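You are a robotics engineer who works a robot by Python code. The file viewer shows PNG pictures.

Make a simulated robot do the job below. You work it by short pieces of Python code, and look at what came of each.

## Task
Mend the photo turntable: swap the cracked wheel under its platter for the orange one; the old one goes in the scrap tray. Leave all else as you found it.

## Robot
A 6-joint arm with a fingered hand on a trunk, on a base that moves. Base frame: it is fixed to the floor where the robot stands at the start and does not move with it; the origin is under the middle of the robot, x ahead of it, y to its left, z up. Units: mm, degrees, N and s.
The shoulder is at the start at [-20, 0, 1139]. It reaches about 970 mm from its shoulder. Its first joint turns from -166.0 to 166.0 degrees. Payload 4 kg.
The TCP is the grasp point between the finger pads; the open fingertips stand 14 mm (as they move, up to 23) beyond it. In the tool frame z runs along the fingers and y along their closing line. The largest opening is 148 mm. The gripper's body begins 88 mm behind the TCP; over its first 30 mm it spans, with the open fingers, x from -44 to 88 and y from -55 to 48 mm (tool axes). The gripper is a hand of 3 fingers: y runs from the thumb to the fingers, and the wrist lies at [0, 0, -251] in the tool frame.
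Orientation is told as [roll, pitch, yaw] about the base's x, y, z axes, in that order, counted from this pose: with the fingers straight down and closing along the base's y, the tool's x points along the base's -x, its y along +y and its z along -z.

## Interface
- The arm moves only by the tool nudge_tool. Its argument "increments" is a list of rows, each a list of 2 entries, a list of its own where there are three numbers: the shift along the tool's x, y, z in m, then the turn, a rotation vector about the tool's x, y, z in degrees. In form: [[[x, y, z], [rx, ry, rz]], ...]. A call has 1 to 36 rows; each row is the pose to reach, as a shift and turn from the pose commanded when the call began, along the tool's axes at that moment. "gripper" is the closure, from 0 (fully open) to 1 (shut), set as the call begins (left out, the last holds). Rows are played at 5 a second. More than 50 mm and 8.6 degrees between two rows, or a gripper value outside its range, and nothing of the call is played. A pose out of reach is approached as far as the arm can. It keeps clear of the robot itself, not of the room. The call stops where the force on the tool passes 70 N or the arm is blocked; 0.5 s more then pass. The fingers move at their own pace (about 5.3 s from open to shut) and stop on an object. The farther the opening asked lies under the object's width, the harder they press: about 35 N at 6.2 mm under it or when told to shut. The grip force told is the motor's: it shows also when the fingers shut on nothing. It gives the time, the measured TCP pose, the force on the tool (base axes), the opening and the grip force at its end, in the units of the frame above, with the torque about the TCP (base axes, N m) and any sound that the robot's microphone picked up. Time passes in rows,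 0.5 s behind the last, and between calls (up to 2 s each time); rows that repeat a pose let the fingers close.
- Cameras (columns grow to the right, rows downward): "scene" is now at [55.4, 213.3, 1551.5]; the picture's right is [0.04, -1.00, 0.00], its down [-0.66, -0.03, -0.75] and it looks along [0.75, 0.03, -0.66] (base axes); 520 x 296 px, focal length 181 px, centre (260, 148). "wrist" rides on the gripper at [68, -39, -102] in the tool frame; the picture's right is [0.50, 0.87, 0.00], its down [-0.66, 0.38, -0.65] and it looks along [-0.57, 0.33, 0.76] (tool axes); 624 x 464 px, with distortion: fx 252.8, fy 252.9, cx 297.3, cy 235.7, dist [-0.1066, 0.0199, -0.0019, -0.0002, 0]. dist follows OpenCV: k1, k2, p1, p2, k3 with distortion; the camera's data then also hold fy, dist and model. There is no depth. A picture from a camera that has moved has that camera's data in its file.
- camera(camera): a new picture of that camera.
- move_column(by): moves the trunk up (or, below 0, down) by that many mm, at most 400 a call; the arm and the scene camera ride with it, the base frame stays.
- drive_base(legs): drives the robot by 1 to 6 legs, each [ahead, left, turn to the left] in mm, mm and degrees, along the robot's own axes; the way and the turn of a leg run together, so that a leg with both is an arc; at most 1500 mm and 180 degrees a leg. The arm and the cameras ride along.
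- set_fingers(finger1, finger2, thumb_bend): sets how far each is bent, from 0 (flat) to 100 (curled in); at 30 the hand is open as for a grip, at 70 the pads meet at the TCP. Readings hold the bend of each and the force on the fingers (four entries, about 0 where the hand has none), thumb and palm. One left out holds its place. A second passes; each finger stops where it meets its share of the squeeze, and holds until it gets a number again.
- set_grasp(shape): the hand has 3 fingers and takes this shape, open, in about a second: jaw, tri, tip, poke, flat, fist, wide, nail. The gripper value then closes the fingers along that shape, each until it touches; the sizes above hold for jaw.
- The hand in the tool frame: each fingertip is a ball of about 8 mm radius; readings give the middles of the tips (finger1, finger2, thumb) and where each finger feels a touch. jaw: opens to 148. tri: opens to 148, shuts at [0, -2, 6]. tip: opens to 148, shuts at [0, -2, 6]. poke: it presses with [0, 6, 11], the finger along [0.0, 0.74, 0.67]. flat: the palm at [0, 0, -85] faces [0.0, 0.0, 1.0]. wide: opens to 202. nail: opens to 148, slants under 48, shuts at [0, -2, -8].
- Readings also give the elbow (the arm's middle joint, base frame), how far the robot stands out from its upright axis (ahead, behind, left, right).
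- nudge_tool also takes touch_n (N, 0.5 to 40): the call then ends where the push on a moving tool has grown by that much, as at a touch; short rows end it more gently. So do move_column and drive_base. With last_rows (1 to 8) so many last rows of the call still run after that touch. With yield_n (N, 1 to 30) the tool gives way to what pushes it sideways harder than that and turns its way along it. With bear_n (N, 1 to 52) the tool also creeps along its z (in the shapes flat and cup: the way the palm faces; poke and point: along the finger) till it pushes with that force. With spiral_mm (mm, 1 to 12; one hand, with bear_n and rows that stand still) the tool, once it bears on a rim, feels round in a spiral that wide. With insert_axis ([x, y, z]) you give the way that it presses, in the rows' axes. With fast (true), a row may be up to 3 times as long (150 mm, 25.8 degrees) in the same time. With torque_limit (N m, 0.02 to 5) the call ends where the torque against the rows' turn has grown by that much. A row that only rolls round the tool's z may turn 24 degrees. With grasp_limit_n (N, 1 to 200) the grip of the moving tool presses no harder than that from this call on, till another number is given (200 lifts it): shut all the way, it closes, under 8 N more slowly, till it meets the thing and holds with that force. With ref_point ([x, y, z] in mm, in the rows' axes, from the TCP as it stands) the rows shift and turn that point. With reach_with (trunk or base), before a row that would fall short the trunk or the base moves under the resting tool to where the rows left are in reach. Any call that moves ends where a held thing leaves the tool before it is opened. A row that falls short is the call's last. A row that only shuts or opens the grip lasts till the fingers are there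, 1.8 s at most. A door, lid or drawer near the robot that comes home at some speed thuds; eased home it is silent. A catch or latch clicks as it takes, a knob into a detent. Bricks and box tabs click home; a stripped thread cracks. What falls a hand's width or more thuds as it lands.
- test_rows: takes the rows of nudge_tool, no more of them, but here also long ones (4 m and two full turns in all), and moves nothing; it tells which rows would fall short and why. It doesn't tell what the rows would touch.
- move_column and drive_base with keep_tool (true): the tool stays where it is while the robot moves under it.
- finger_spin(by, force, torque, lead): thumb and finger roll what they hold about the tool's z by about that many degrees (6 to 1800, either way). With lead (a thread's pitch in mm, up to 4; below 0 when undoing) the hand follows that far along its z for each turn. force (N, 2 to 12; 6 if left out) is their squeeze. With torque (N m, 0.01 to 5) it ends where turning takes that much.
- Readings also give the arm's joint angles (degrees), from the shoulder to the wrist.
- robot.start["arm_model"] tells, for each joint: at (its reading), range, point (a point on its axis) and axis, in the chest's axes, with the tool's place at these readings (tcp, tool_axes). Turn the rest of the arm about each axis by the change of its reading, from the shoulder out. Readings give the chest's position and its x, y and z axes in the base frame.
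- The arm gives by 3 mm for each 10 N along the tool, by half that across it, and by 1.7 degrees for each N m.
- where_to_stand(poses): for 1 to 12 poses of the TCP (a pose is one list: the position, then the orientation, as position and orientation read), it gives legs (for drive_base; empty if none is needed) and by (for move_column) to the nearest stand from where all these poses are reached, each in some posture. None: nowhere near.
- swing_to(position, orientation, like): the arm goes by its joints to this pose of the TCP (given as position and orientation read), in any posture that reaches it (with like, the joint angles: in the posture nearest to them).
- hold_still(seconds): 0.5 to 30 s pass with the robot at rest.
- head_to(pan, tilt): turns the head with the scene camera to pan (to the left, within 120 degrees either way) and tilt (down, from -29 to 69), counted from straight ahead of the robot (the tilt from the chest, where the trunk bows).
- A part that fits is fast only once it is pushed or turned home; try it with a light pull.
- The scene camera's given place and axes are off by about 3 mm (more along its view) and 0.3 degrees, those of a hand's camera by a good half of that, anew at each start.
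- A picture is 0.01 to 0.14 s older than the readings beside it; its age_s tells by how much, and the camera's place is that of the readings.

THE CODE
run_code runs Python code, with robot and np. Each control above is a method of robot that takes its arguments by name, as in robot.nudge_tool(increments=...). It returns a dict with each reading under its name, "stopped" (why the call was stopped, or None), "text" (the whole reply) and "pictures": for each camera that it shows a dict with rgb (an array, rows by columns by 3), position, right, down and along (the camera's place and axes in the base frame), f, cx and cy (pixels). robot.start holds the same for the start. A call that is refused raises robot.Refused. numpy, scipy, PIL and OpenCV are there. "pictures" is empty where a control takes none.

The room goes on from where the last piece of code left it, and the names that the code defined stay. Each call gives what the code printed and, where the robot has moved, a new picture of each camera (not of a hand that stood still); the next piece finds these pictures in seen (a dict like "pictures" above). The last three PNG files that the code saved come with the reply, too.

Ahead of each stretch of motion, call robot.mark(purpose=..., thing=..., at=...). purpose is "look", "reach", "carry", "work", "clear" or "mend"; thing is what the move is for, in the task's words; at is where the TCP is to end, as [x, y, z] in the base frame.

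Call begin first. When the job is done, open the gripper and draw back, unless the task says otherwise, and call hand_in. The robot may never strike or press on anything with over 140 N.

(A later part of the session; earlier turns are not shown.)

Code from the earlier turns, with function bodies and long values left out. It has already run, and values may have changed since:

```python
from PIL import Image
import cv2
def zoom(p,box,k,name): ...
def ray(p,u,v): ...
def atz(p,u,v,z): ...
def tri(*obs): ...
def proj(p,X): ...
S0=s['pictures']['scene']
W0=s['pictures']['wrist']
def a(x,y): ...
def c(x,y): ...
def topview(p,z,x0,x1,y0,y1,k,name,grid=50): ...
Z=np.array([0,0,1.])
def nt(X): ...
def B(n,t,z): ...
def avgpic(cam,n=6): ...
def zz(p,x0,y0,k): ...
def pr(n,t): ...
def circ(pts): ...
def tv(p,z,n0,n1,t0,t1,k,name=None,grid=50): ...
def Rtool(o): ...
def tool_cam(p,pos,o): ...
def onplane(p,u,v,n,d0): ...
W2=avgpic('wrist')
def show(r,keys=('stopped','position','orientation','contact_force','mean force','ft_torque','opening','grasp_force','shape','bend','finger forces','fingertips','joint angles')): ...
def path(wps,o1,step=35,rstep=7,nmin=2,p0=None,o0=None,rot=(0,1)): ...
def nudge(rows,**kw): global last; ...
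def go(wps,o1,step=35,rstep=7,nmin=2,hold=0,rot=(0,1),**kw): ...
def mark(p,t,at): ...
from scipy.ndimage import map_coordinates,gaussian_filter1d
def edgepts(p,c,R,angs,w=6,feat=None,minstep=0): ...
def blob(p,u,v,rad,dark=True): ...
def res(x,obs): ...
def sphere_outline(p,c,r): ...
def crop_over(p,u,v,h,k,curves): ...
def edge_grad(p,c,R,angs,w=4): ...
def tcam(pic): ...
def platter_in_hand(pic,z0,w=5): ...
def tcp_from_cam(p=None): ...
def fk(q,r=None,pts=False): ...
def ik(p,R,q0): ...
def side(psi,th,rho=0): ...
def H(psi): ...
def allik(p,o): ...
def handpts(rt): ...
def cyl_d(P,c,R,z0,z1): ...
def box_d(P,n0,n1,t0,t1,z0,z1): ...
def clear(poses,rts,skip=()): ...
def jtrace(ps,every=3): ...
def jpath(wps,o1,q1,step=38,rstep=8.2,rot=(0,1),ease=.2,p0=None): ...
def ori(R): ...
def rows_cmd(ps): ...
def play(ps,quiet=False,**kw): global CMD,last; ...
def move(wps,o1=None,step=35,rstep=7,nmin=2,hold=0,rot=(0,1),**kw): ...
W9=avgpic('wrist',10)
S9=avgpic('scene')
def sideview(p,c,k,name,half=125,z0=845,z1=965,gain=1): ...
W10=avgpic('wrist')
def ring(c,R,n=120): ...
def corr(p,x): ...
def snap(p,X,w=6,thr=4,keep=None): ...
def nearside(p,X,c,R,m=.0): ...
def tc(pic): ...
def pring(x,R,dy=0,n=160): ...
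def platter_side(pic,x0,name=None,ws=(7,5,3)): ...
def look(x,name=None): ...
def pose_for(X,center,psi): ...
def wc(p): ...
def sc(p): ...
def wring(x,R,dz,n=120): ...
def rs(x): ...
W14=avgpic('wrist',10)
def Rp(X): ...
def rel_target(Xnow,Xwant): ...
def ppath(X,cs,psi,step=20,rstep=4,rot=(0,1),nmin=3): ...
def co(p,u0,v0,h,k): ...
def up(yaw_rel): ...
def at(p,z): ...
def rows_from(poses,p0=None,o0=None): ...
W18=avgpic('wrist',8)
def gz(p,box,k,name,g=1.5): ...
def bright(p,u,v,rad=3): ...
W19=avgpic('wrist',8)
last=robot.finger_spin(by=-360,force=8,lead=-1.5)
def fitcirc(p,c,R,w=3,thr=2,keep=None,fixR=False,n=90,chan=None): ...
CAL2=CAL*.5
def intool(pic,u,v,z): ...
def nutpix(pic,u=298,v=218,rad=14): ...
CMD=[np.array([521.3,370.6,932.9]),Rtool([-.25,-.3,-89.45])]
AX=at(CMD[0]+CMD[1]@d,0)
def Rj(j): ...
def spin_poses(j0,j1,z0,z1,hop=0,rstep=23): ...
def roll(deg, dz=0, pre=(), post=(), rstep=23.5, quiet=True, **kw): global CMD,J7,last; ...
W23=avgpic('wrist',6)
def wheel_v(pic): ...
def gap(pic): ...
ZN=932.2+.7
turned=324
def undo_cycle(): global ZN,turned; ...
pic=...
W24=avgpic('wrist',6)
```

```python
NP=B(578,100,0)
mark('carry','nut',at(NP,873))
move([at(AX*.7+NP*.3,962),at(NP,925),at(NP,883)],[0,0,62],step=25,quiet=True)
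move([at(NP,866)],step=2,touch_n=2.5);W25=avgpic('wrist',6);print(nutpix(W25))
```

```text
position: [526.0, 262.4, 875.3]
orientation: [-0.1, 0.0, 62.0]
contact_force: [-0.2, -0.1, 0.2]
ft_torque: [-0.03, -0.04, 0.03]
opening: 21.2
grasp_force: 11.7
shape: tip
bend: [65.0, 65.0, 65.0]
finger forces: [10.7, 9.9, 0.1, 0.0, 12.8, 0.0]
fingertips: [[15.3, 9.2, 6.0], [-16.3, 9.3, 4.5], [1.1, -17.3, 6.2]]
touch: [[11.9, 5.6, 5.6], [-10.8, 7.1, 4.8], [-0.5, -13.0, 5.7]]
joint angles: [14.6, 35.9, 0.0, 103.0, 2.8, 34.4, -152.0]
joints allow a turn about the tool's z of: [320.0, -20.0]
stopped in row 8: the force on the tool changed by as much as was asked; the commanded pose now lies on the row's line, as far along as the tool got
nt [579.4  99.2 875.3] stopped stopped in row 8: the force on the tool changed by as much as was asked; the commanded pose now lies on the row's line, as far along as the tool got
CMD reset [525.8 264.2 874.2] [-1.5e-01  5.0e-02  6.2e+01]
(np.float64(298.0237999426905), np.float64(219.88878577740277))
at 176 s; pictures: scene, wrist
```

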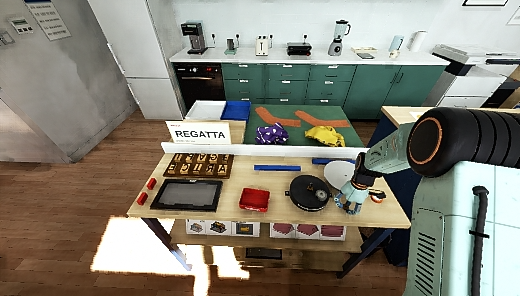

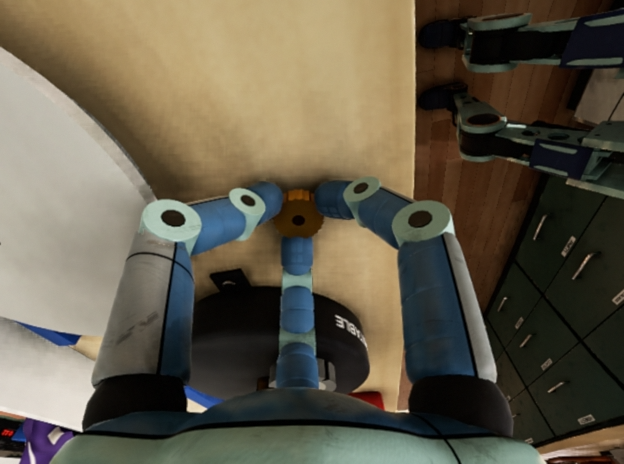

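```python
CMD=[at(NP,874.6),Rtool([0,0,62])]
mark('clear','nut',at(NP,895))
roll(0,post=(0,0,0,6,20),gripper=0.72);W26=avgpic('wrist',4)
mark('reach','cracked wheel',at(AX,917.5))
move([at(NP*.9+AX*.1,935),at(NP*.3+AX*.7,962),at(AX,950)],up(62),step=25,gripper=0.58)
W27=avgpic('wrist',8);gz(W27,(240,135,360,255),8,'a.png',1.4);gz(W26,(240,135,360,255),6,'b.png',1.4);print(tcp_from_cam(W27),CMD[0])
```

```text
position: [517.1, 371.0, 950.0]
orientation: [0.1, 0.0, 78.9]
contact_force: [0.1, -0.2, 0.0]
ft_torque: [0.03, -0.04, 0.0]
opening: 61.9
grasp_force: 0.1
shape: tip
bend: [53.0, 53.0, 53.0]
finger forces: [0.1, 0.0, 0.1, 0.1, 0.0, 0.1]
fingertips: [[33.4, 20.1, 5.6], [-33.5, 20.2, 5.4], [0.2, -38.9, 6.6]]
joint angles: [2.4, 28.6, 0.0, 100.1, 0.5, 44.6, -154.8]
joints allow a turn about the tool's z of: [320.0, -10.0]
nt [602.3 205.7 950. ] stopped None
(array([516.5, 371.7, 951.3]), array([2.000e-01, 6.000e-02, 7.889e+01])) [517.27156042 370.6422949  950.        ]
at 180 s; pictures: scene, wrist, a.png, b.png
```

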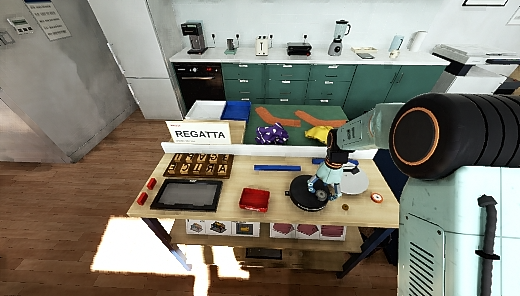

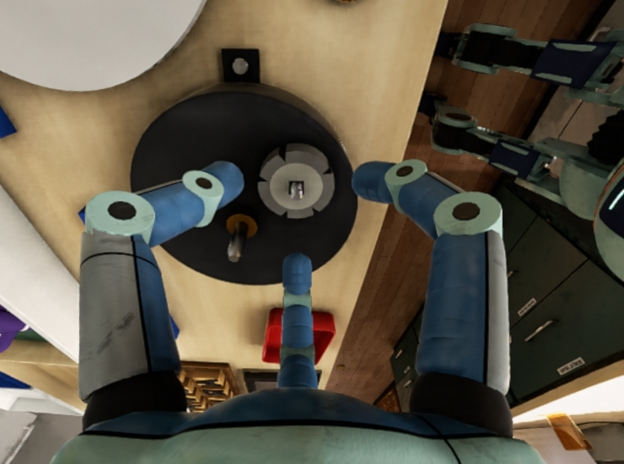

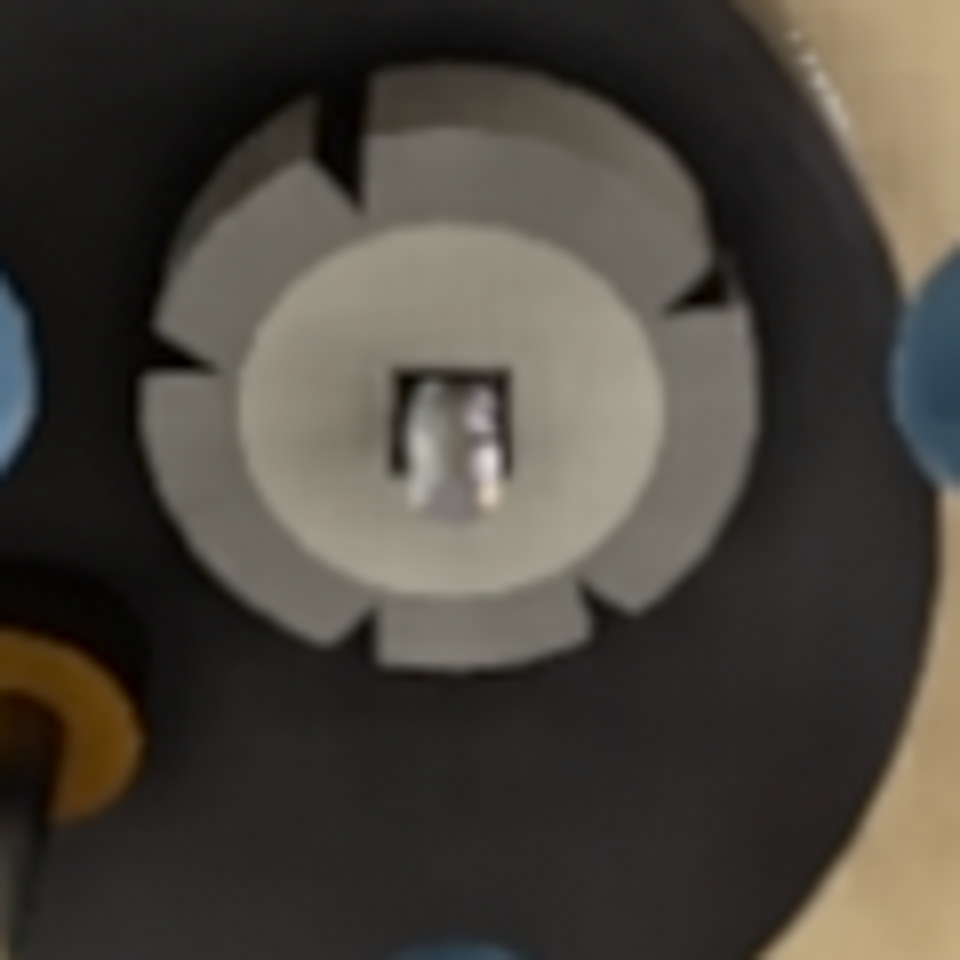

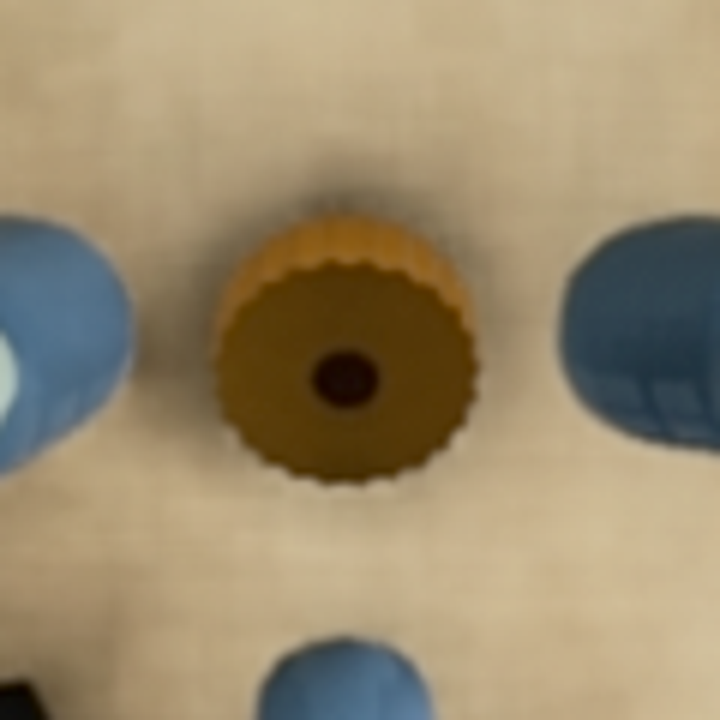

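```python
ok=move([at(AX,917.8)],step=7,touch_n=4,quiet=True)
roll(0,post=(0,),gripper=1.0,grasp_limit_n=12,quiet=False)
W28=avgpic('wrist',8);gz(W28,(230,160,370,285),7,'a.png',1.4)
mark('carry','cracked wheel',at(AX,958))
move([at(AX,958)],step=5,touch_n=8)
W29=avgpic('wrist',8);gz(W29,(230,130,370,285),7,'b.png',1.4)
```

```text
position: [519.3, 371.0, 918.4]
orientation: [0.1, -0.1, 78.9]
contact_force: [1.3, -0.5, -0.3]
mean force: [0.07, 0.33, 0.14]
ft_torque: [0.01, 0.04, -0.01]
opening: 40.7
grasp_force: 11.1
shape: tip
bend: [59.0, 59.0, 59.0]
finger forces: [9.8, 10.8, 0.0, 0.0, 10.8, 0.0]
fingertips: [[24.4, 15.3, 6.6], [-24.0, 13.2, 5.4], [-0.2, -27.8, 6.4]]
touch: [[20.4, 12.0, 6.3], [-19.6, 11.8, 6.0], [-0.2, -23.1, 5.7]]
joint angles: [2.5, 31.9, 0.0, 100.7, 0.6, 40.7, -155.0]
joints allow a turn about the tool's z of: [320.0, -10.0]
nt [604.4 205.1 918.4] stopped None
position: [518.4, 371.1, 958.7]
orientation: [0.1, -0.1, 78.9]
contact_force: [0.7, -0.1, -0.2]
ft_torque: [-0.03, 0.02, -0.02]
opening: 41.4
grasp_force: 12.8
shape: tip
bend: [59.0, 59.0, 59.0]
finger forces: [10.8, 10.7, 0.1, 0.0, 11.0, 0.0]
fingertips: [[25.0, 13.9, 6.2], [-24.0, 13.2, 5.4], [-0.2, -27.8, 6.4]]
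touch: [[20.0, 12.0, 5.9], [-19.8, 12.3, 6.1], [0.4, -23.5, 6.0]]
joint angles: [2.5, 27.9, 0.0, 100.0, 0.6, 45.4, -155.0]
joints allow a turn about the tool's z of: [320.0, -10.0]
nt [603.5 205.4 958.7] stopped None
at 186 s; pictures: scene, wrist, a.png, b.png
```

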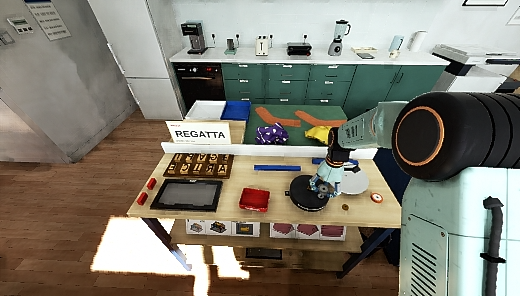

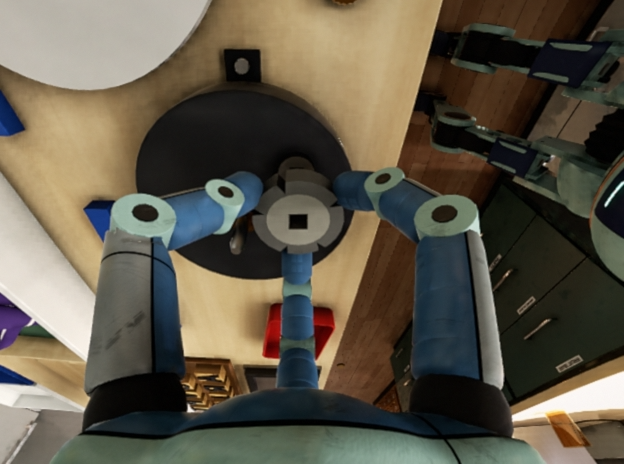

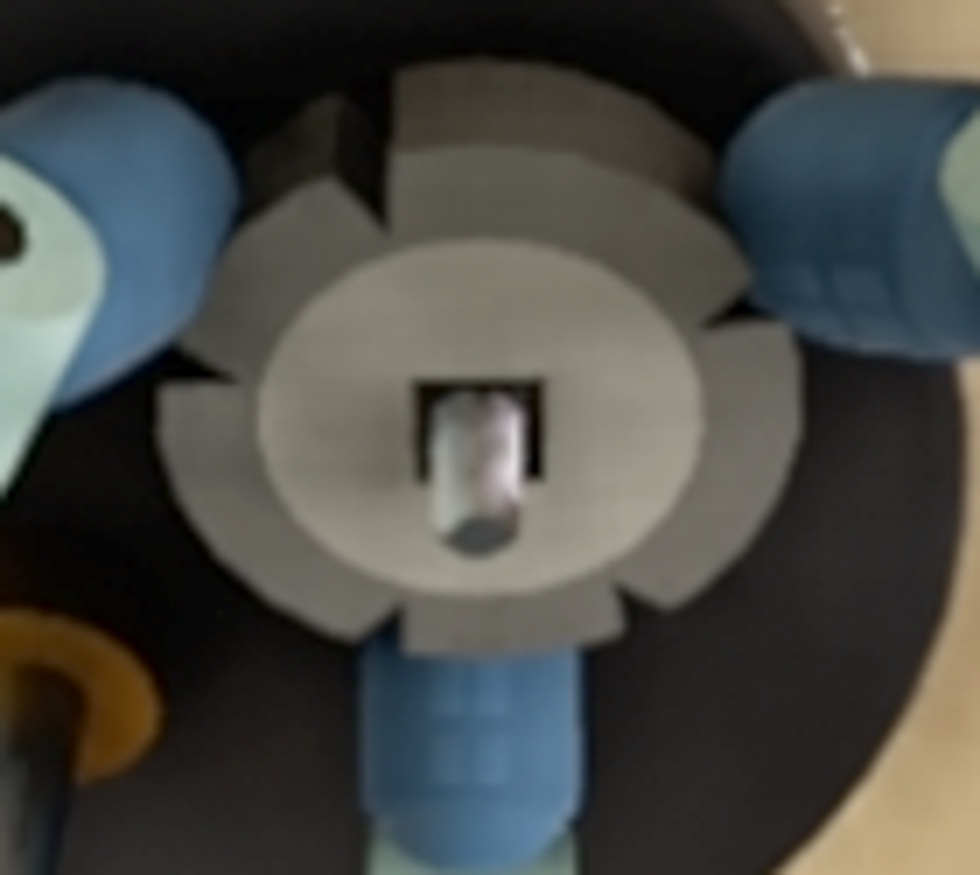

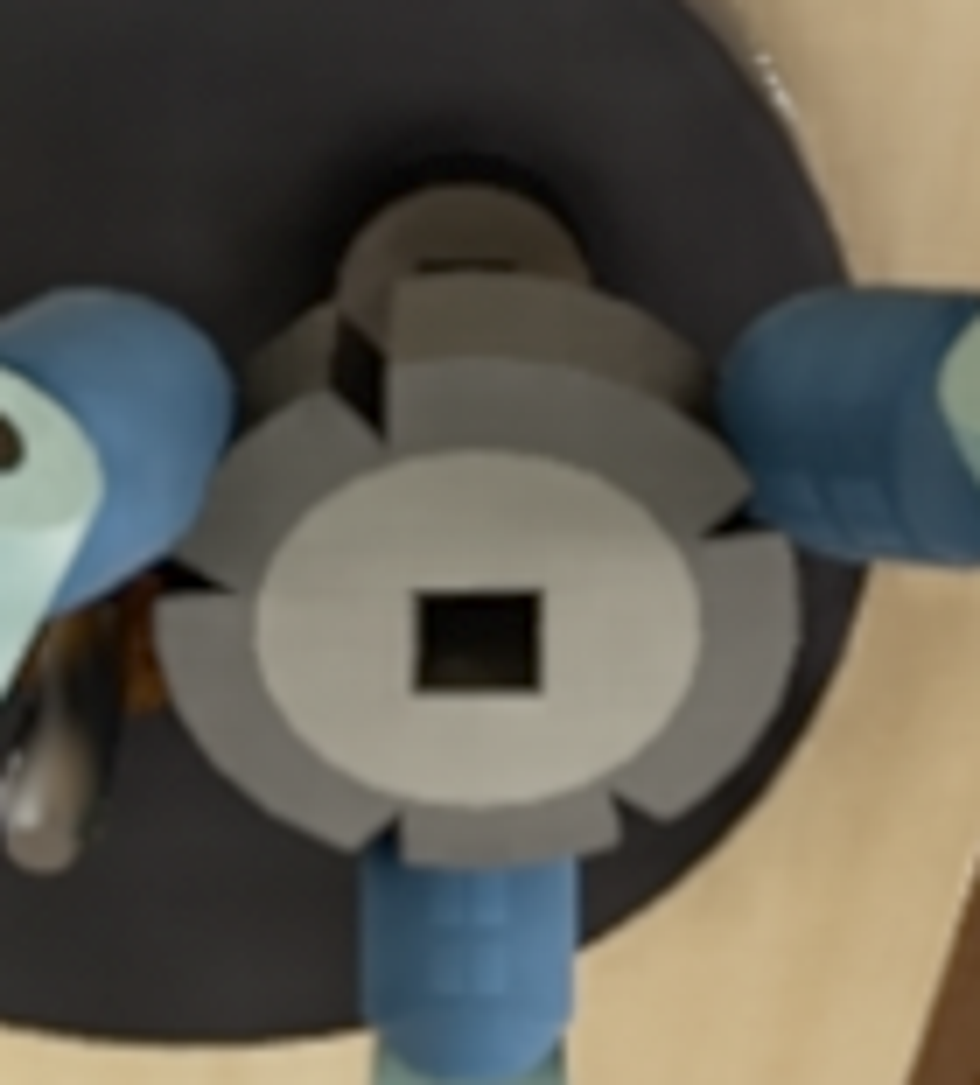

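```python
TR=B(606,487,0)
mark('carry','cracked wheel',at(TR,880))
move([B(590,270,975),B(600,440,970),at(TR,935)],up(55),step=35)
W30=avgpic('wrist',8)
ims=[[tv(wc(p),z,530,690,400,580,2.7,None,20) for p in(W2,W14,W30)] for z in (862,890)]
Image.fromarray(np.vstack([np.hstack(r_) for r_ in ims])).save('a.png')
zoom(avgpic('scene',10),(230,180,280,220),16,'b.png')
```

```text
position: [439.0, 641.8, 933.9]
orientation: [-0.2, -0.2, 71.8]
contact_force: [-0.4, -0.3, 0.2]
ft_torque: [0.0, -0.04, -0.02]
opening: 41.5
grasp_force: 12.4
shape: tip
bend: [59.0, 59.0, 59.0]
finger forces: [10.1, 11.6, 0.0, 0.0, 11.3, 0.0]
fingertips: [[25.1, 15.0, 4.6], [-24.9, 12.9, 5.7], [-0.2, -27.8, 6.4]]
touch: [[19.7, 12.4, 5.5], [-19.8, 11.2, 5.8], [0.4, -22.4, 5.9]]
joint angles: [-27.0, 38.6, 0.0, 85.2, -4.2, 49.9, -115.5]
joints allow a turn about the tool's z of: [280.0, -50.0]
nt [605.8 487.5 933.9] stopped None
at 189 s; pictures: scene, wrist, a.png, b.png
```

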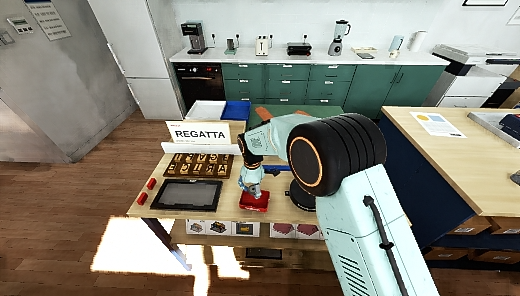

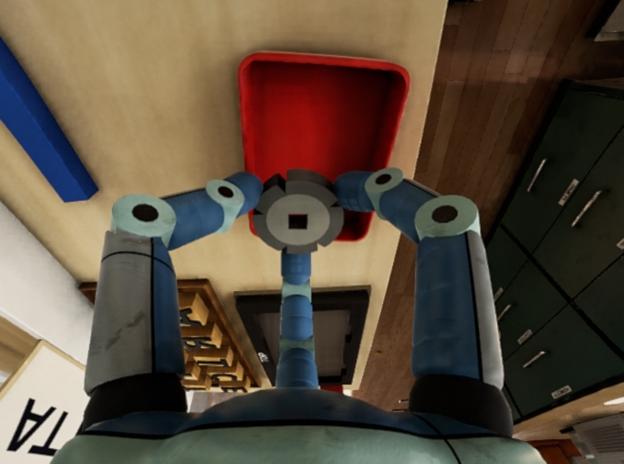

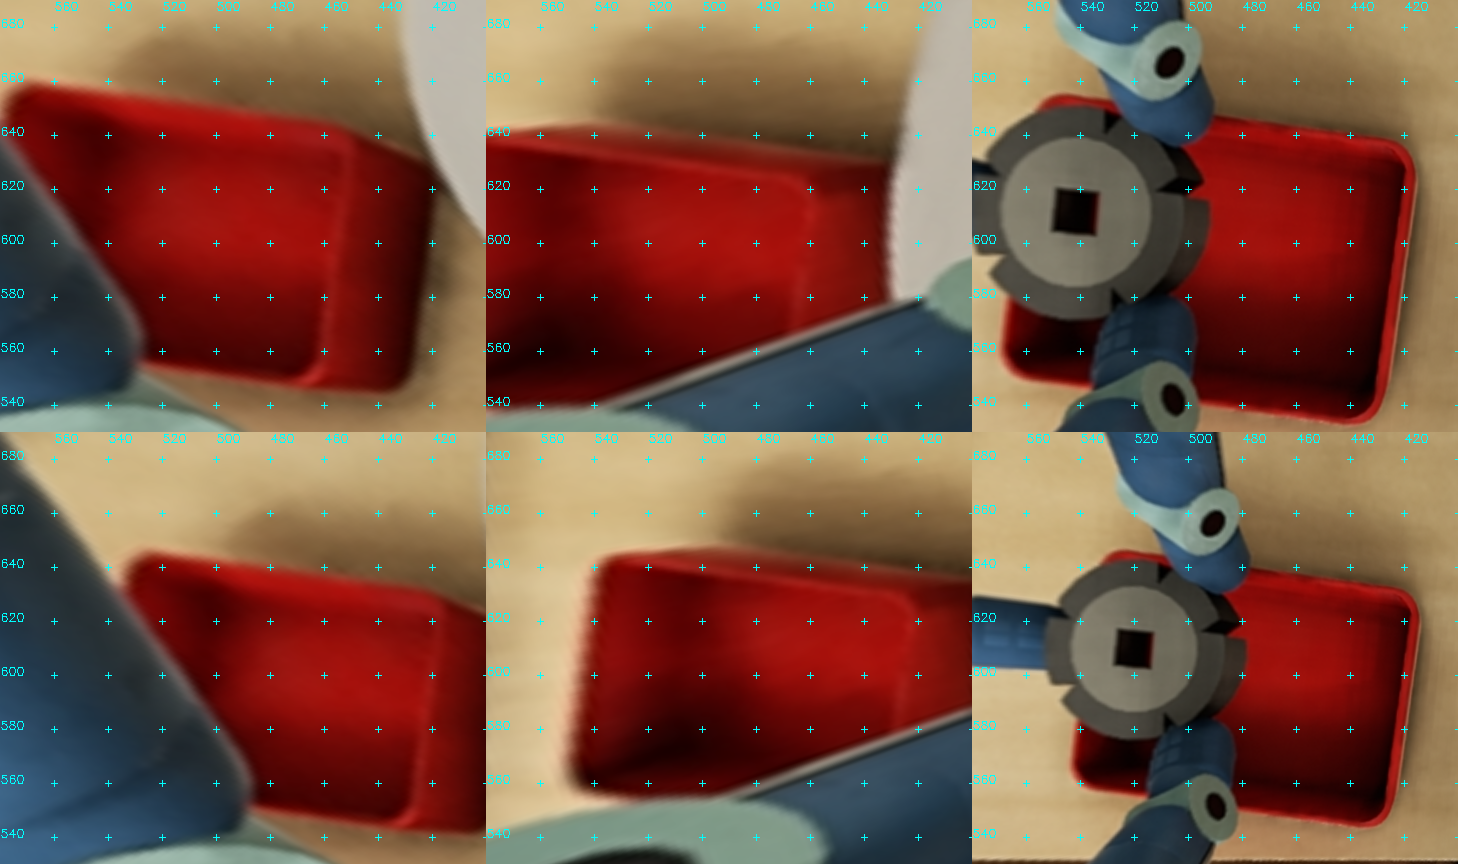

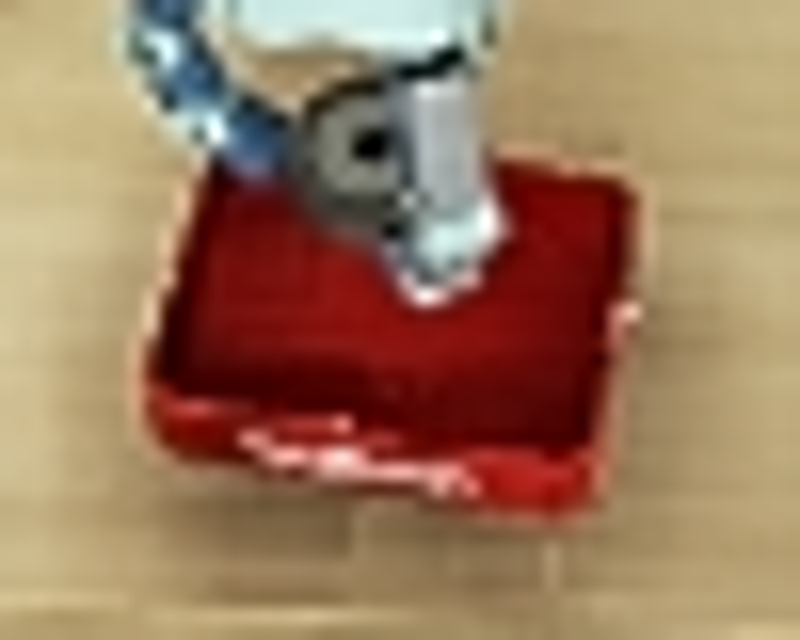

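```python
def front(p,k=6):
    e=H(82.5);c0=B(595,479,0)-43*H(-7.5);zs=np.arange(897,852,-1/k);xs=np.arange(70,-70,-1/k);ZZ,XX=np.meshgrid(zs,xs,indexing='ij')
    uv=proj(p,c0+XX.ravel()[:,None]*e+ZZ.ravel()[:,None]*Z).astype(np.float32)
    return cv2.remap(p['rgb'],uv[:,0].reshape(XX.shape),uv[:,1].reshape(XX.shape),cv2.INTER_CUBIC)
L=[front(p) for p in(wc(W0),wc(W9),wc(W10),wc(W18),wc(W19),wc(W2),sc(S0),sc(S9))]
Image.fromarray(np.vstack([np.hstack(L[i:i+2]) for i in range(0,8,2)])).save('a.png')
```

```text
at 189 s; pictures: a.png
```

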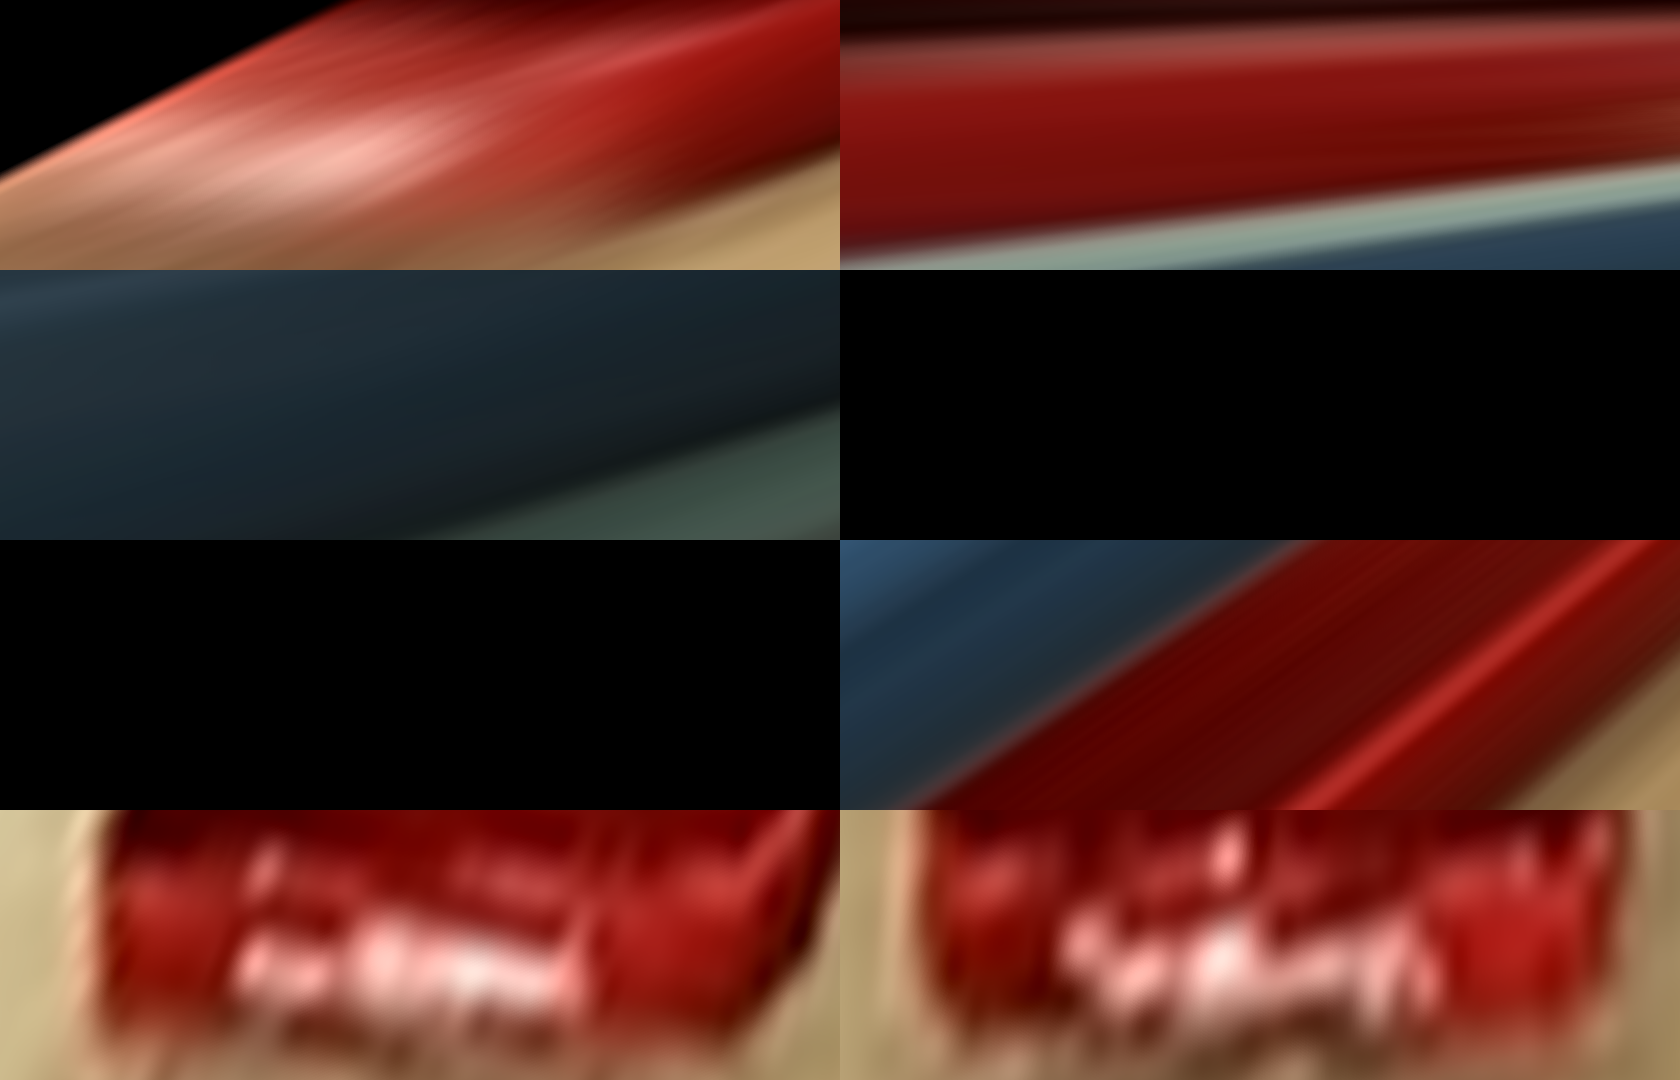

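```python
TR=B(587.5,480,0)
mark('carry','cracked wheel',at(TR,882))
move([at(TR,915),at(TR,903)],up(82.5),step=20,rot=(0,.8),quiet=True)
move([at(TR,882)],step=4,touch_n=2.5);
```

```text
position: [424.1, 628.8, 881.8]
orientation: [-0.1, -0.1, 99.2]
contact_force: [-0.2, -0.7, -0.1]
ft_torque: [-0.02, 0.0, -0.02]
opening: 41.4
grasp_force: 12.2
shape: tip
bend: [59.0, 59.0, 59.0]
finger forces: [10.1, 10.0, 0.2, 0.0, 10.8, 0.0]
fingertips: [[25.5, 14.0, 5.6], [-25.1, 14.6, 5.8], [-0.2, -27.8, 6.4]]
touch: [[20.0, 11.4, 5.2], [-19.5, 12.4, 6.1], [-0.4, -22.8, 6.4]]
joint angles: [-26.9, 41.3, 0.0, 90.7, -4.6, 41.8, -142.2]
joints allow a turn about the tool's z of: [310.0, -30.0]
nt [587.7 479.4 881.8] stopped None
at 193 s; pictures: scene, wrist
```

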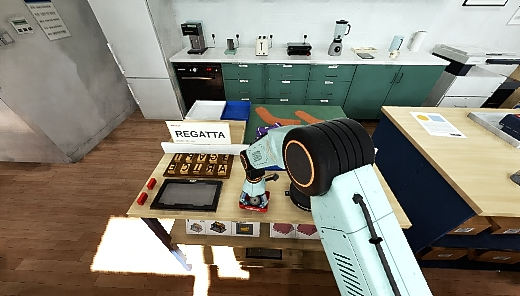

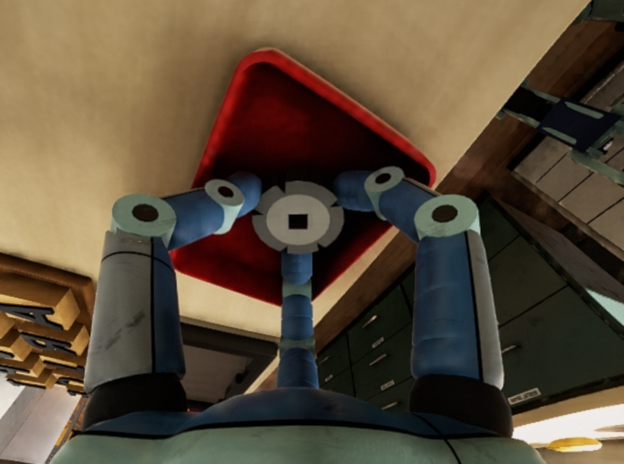

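```python
OW=B(631,-54,0)
mark('clear','cracked wheel',at(TR,915))
roll(0,post=(0,0,0,4,16,36),gripper=0.675);W31=avgpic('wrist',3);zoom(W31,(150,20,450,320),3,'b.png')
mark('reach','orange wheel',at(OW,875))
move([B(590,450,965),B(600,330,985),B(615,100,980),B(630,-45,940),at(OW,905)],up(-35),step=45,rstep=8.3,gripper=0.6)
W32=avgpic('wrist',8);zoom(W32,(240,135,360,255),8,'a.png')
```

```text
position: [620.6, 129.6, 905.9]
orientation: [-0.1, 0.2, -18.0]
contact_force: [0.1, -0.8, -1.1]
ft_torque: [0.03, -0.01, 0.0]
opening: 58.3
grasp_force: 0.0
shape: tip
bend: [54.0, 54.0, 54.0]
finger forces: [0.0, 0.0, 0.0, 0.0, 0.0, 0.1]
fingertips: [[31.5, 18.1, 6.1], [-32.4, 19.1, 6.0], [0.5, -37.2, 5.6]]
joint angles: [27.6, 46.0, 0.0, 76.1, 3.9, 52.1, -85.0]
joints allow a turn about the tool's z of: [250.0, -80.0]
nt [631.6 -55.3 905.9] stopped None
at 199 s; pictures: scene, wrist, b.png, a.png
```

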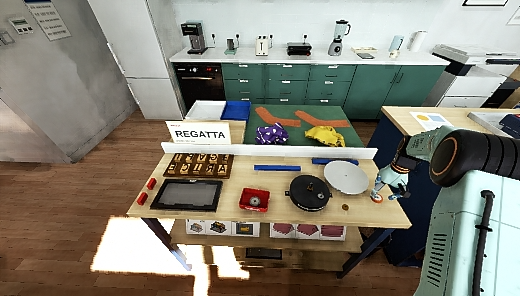

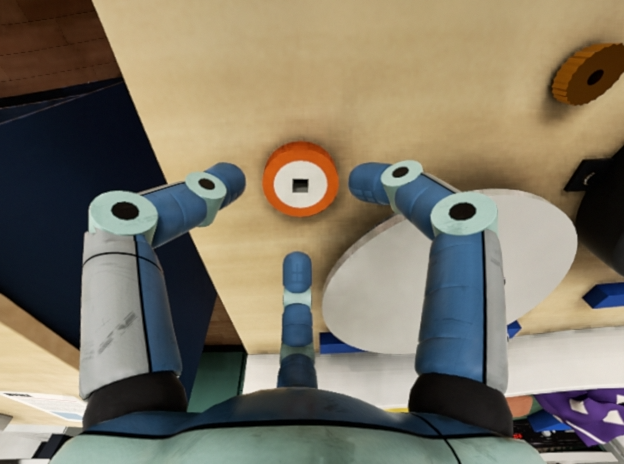

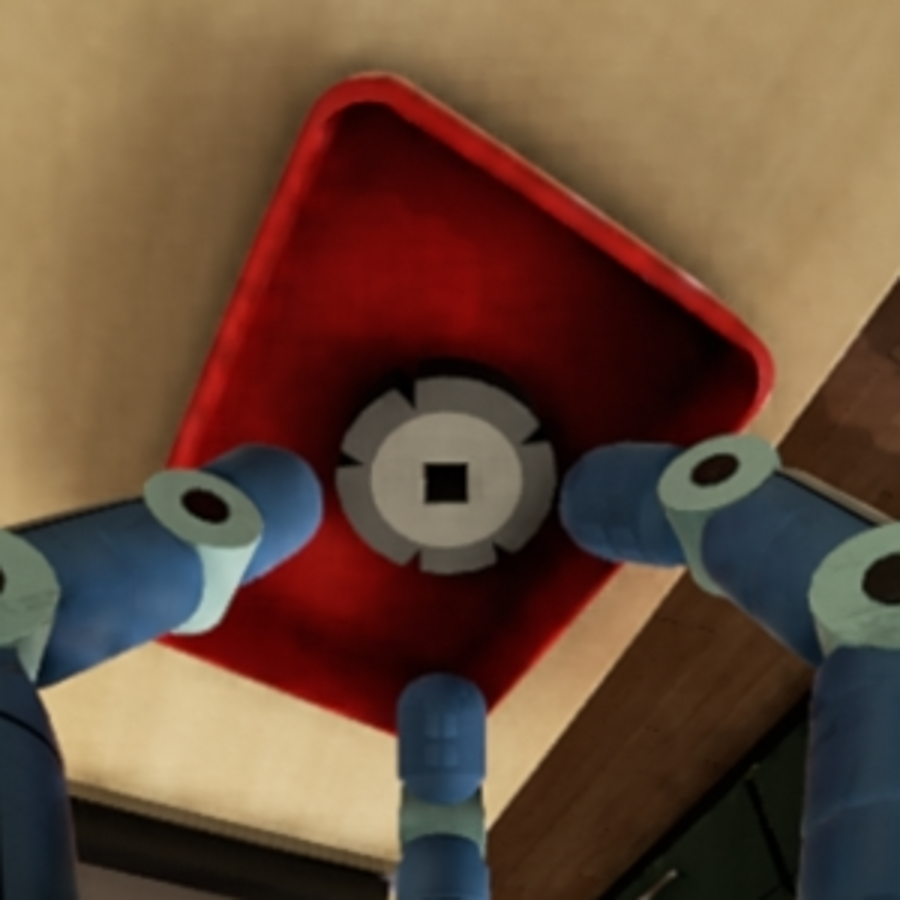

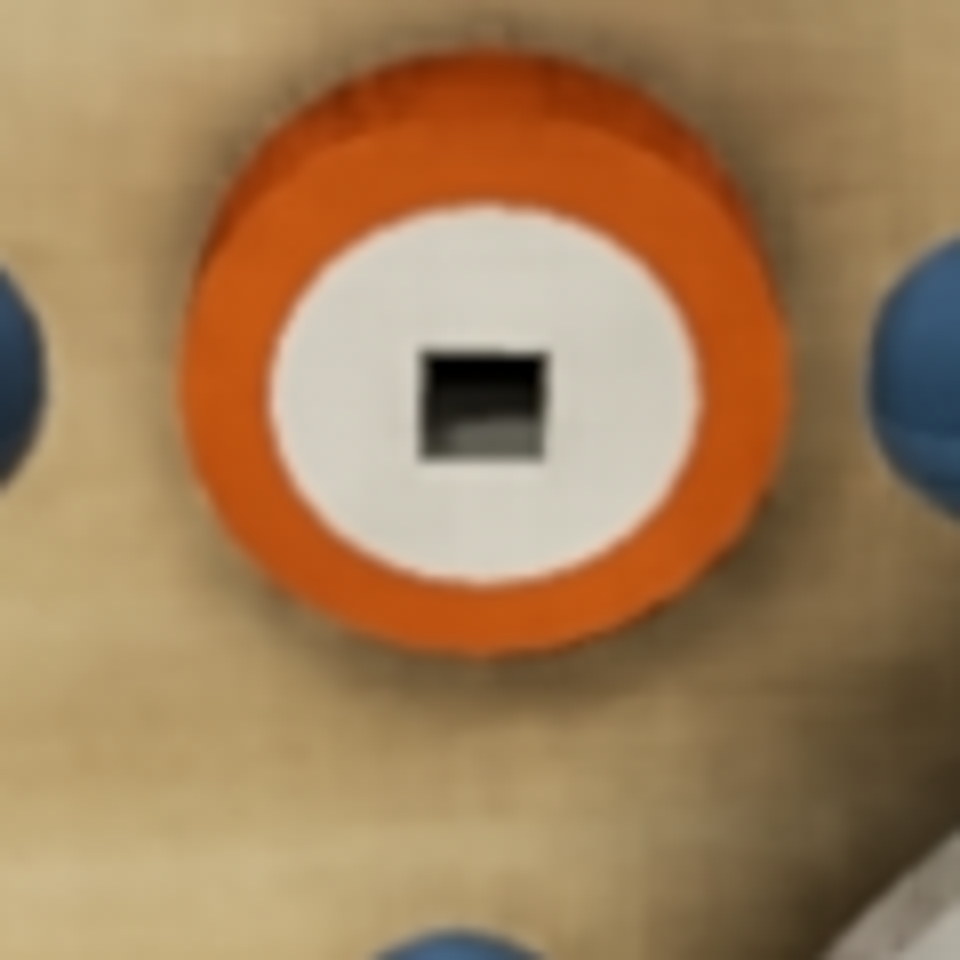

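```python
def hubfit(pic,z,R=16.1):
    q=corr(tcam(pic),CAL2);x=fitcirc(q,[0,0,z],R,w=7,thr=3,chan=[0,.5,.5]);x=fitcirc(q,[x[0],x[1],z],x[2],w=3,thr=3,chan=[0,.5,.5]);return x
print(hubfit(W27,31.5),hubfit(W28,-.7),hubfit(W29,-.7));h=hubfit(W32,32.5);print(h)
OW=at(CMD[0]+CMD[1]@np.array([h[0],h[1],0]),0)
move([at(OW,892),at(OW,882)],step=10,quiet=True)
move([at(OW,873.5)],step=2.5,touch_n=2.5);
if last['stopped']:CMD=[at(OW,(CMD[0][2]+last['position'][2])/2),Rtool(up(-35))]
roll(0,post=(0,),gripper=1.0,grasp_limit_n=12,quiet=False)
W33=avgpic('wrist',8);zoom(W33,(230,160,370,285),7,'a.png');print(hubfit(W33,1))
```

```text
[ 0.83 -1.98 15.95] [ 0.6  -0.42 16.09] [ 0.43 -0.52 16.09]
[ 2.76 -0.13 16.16]
position: [618.2, 132.4, 875.3]
orientation: [0.0, -0.2, -18.0]
contact_force: [0.4, -0.5, 1.9]
ft_torque: [0.0, -0.05, 0.01]
opening: 58.5
grasp_force: 0.1
shape: tip
bend: [54.0, 54.0, 54.0]
finger forces: [0.0, 1.8, 0.1, 0.0, 0.1, 0.0]
fingertips: [[31.5, 18.1, 6.1], [-33.5, 17.8, 6.1], [0.5, -37.2, 5.6]]
touch: [-, [-31.7, 20.1, 15.2], -]
joint angles: [27.3, 48.2, 0.0, 77.3, 4.1, 48.5, -85.1]
joints allow a turn about the tool's z of: [250.0, -80.0]
nt [630.1 -51.9 875.3] stopped None
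position: [617.6, 131.5, 874.1]
orientation: [0.0, -0.1, -18.0]
contact_force: [1.8, -0.7, 0.9]
mean force: [1.08, -0.11, 2.38]
ft_torque: [0.0, -0.05, 0.01]
opening: 42.8
grasp_force: 12.1
shape: tip
bend: [59.0, 58.0, 59.0]
finger forces: [9.8, 11.6, 0.0, 0.0, 10.0, 0.0]
fingertips: [[24.0, 14.4, 5.2], [-26.0, 14.7, 4.6], [0.1, -26.7, 4.8]]
touch: [[19.8, 11.8, 5.1], [-21.5, 13.2, 6.0], [-1.6, -21.1, 4.4]]
joint angles: [27.3, 48.3, 0.0, 77.2, 4.1, 48.5, -85.1]
joints allow a turn about the tool's z of: [250.0, -80.0]
nt [629.2 -52.6 874.1] stopped None
[-0.49  0.65 16.16]
at 203 s; pictures: scene, wrist, a.png
```

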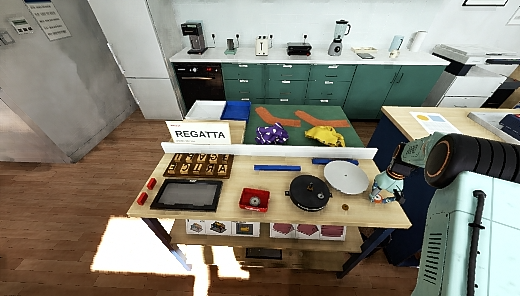

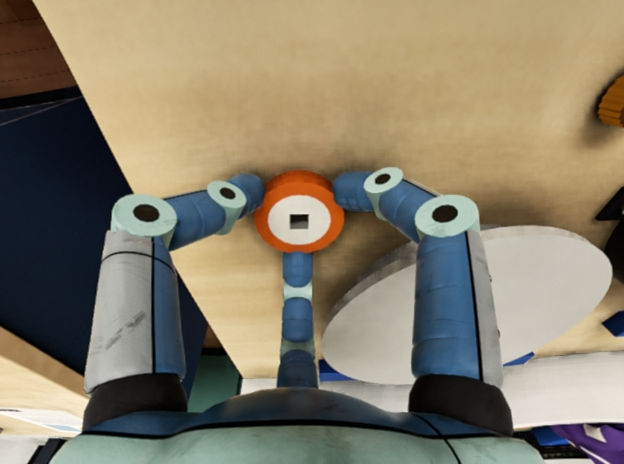

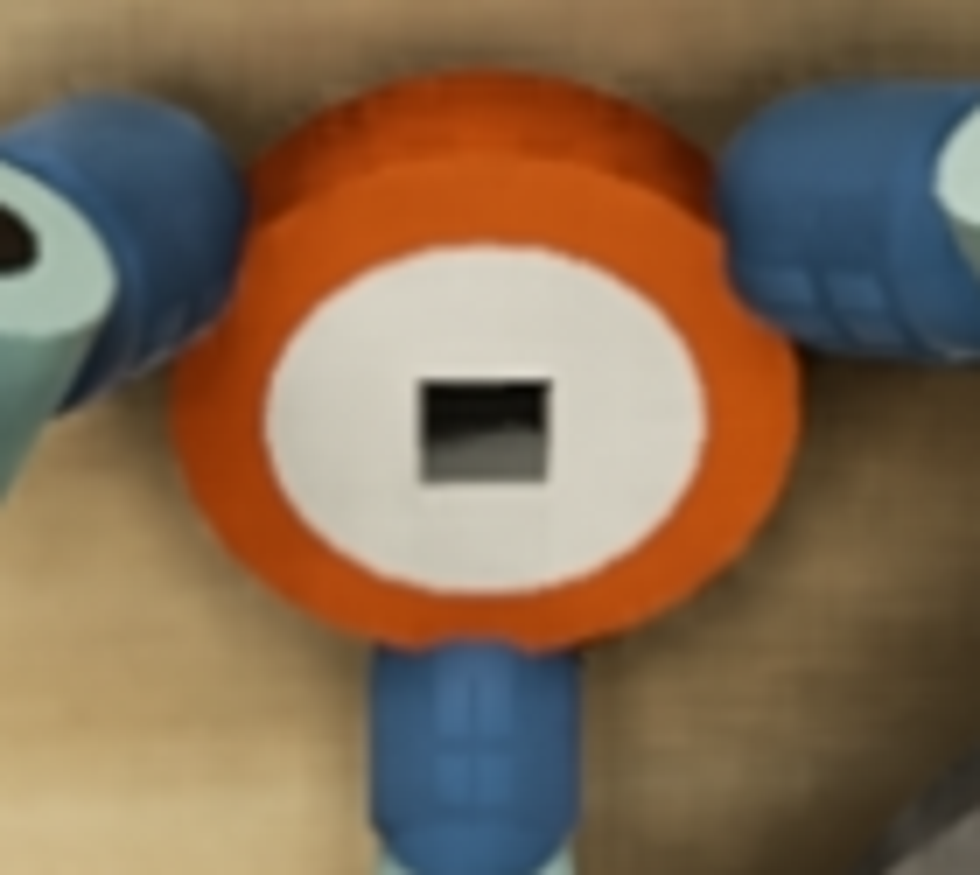

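```python
mark('carry','orange wheel',at(AX,918))
move([at(OW,915),B(622,10,962),B(606,160,972),at(AX,958)],up(62),step=35,rstep=8.3,rot=(.12,1))
W34=avgpic('wrist',8);gz(W34,(230,130,370,285),7,'a.png',1.4);print(hubfit(W34,-.7),hubfit(W34,1))
def shift(A,Bp,box):
    x0,y0,x1,y1=box;ga=A['rgb'].astype(np.float32).mean(2);gb=Bp['rgb'].astype(np.float32).mean(2)
    M=np.float32([[1,0,x0],[0,1,y0]]);cc,M=cv2.findTransformECC(ga[y0:y1,x0:x1].copy(),gb,M,cv2.MOTION_TRANSLATION,(3,100,1e-5),None,3);return (M[:,2]-[x0,y0]).round(2),round(cc,3)
print('lug',shift(W29,W34,(215,40,275,95)),'drum',shift(W29,W34,(130,85,350,160)),'post',shift(W29,W34,(275,148,318,165)))
```

```text
position: [518.0, 372.4, 958.5]
orientation: [-0.3, -0.1, 78.8]
contact_force: [0.4, -0.1, 0.0]
ft_torque: [0.0, -0.01, -0.02]
opening: 42.1
grasp_force: 12.1
shape: tip
bend: [59.0, 58.0, 59.0]
finger forces: [10.0, 11.2, 0.0, 0.1, 9.8, 0.0]
fingertips: [[24.0, 14.4, 5.2], [-26.0, 14.7, 4.6], [0.1, -26.7, 4.8]]
touch: [[19.2, 12.0, 4.4], [-20.7, 13.2, 5.4], [-1.1, -21.0, 4.5]]
joint angles: [2.3, 27.8, 0.0, 100.3, 0.2, 44.9, -154.4]
joints allow a turn about the tool's z of: [320.0, -10.0]
nt [603.5 206.8 958.5] stopped None
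[ 6.80e-01 -1.00e-02  1.59e+01] [-0.45  0.66 16.16]
lug (array([ 1.57, -0.49]), 0.995) drum (array([ 1.33, -0.65]), 0.999) post (array([ 1.45, -1.18]), 0.97)
at 207 s; pictures: scene, wrist, a.png
```

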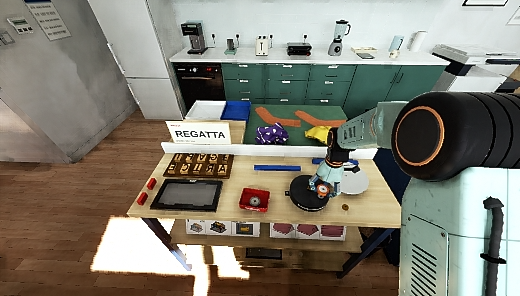

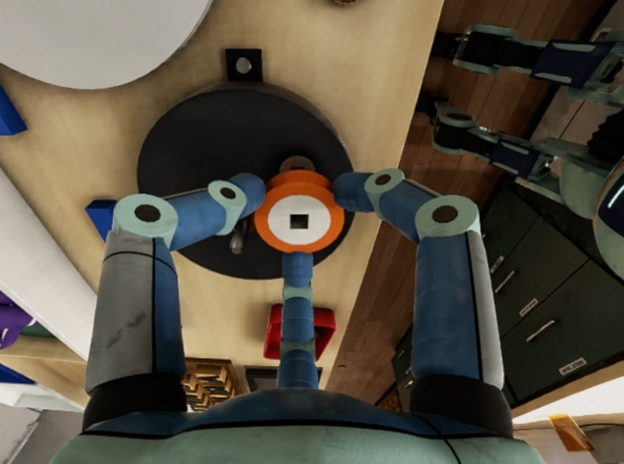

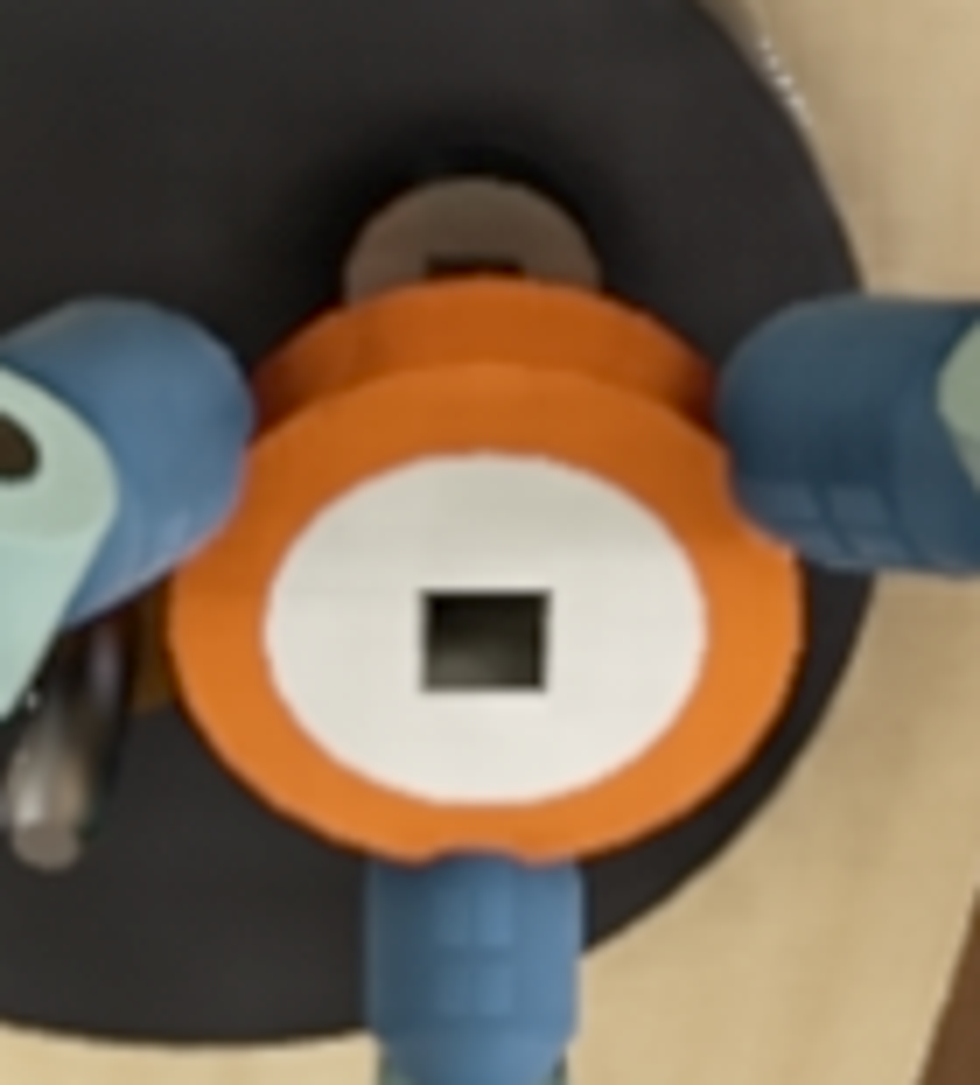

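```python
RGT=np.array([.5,.866,0]);AWAY=np.array([-.866,.5,0])
A2=at(AX+CMD[1]@(.3*RGT-1.2*AWAY),0)
move([at(A2,947)],step=7,quiet=True)
move([at(A2,924)],step=3,touch_n=3)
W35=avgpic('wrist',8);gz(W35,(230,160,370,285),7,'a.png',1.2);print(hubfit(W35,.5),tcp_from_cam(W35))
```

```text
position: [517.6, 369.3, 931.2]
orientation: [-0.3, -0.2, 78.7]
contact_force: [0.0, -0.5, 1.4]
ft_torque: [0.02, 0.03, 0.01]
opening: 41.7
grasp_force: 12.2
shape: tip
bend: [59.0, 58.0, 59.0]
finger forces: [10.2, 11.1, 0.0, 0.1, 9.8, 0.1]
fingertips: [[24.3, 14.6, 5.4], [-26.0, 14.7, 4.6], [1.0, -25.9, 4.4]]
touch: [[18.4, 13.2, 5.3], [-21.2, 13.2, 4.9], [-1.3, -20.0, 4.9]]
joint angles: [2.6, 30.4, 0.0, 101.1, 0.3, 41.5, -154.6]
joints allow a turn about the tool's z of: [320.0, -10.0]
stopped in row 9: the force on the tool changed by as much as was asked; the commanded pose now lies on the row's line, as far along as the tool got
nt [602.2 203.9 931.2] stopped stopped in row 9: the force on the tool changed by as much as was asked; the commanded pose now lies on the row's line, as far along as the tool got
CMD reset [517.3 370.6 932.4] [-2.200e-01  1.000e-02  7.862e+01]
[-0.14  0.83 16.05] (array([517.3, 370.6, 932.4]), array([-2.200e-01,  1.000e-02,  7.862e+01]))
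at 210 s; pictures: scene, wrist, a.png
```

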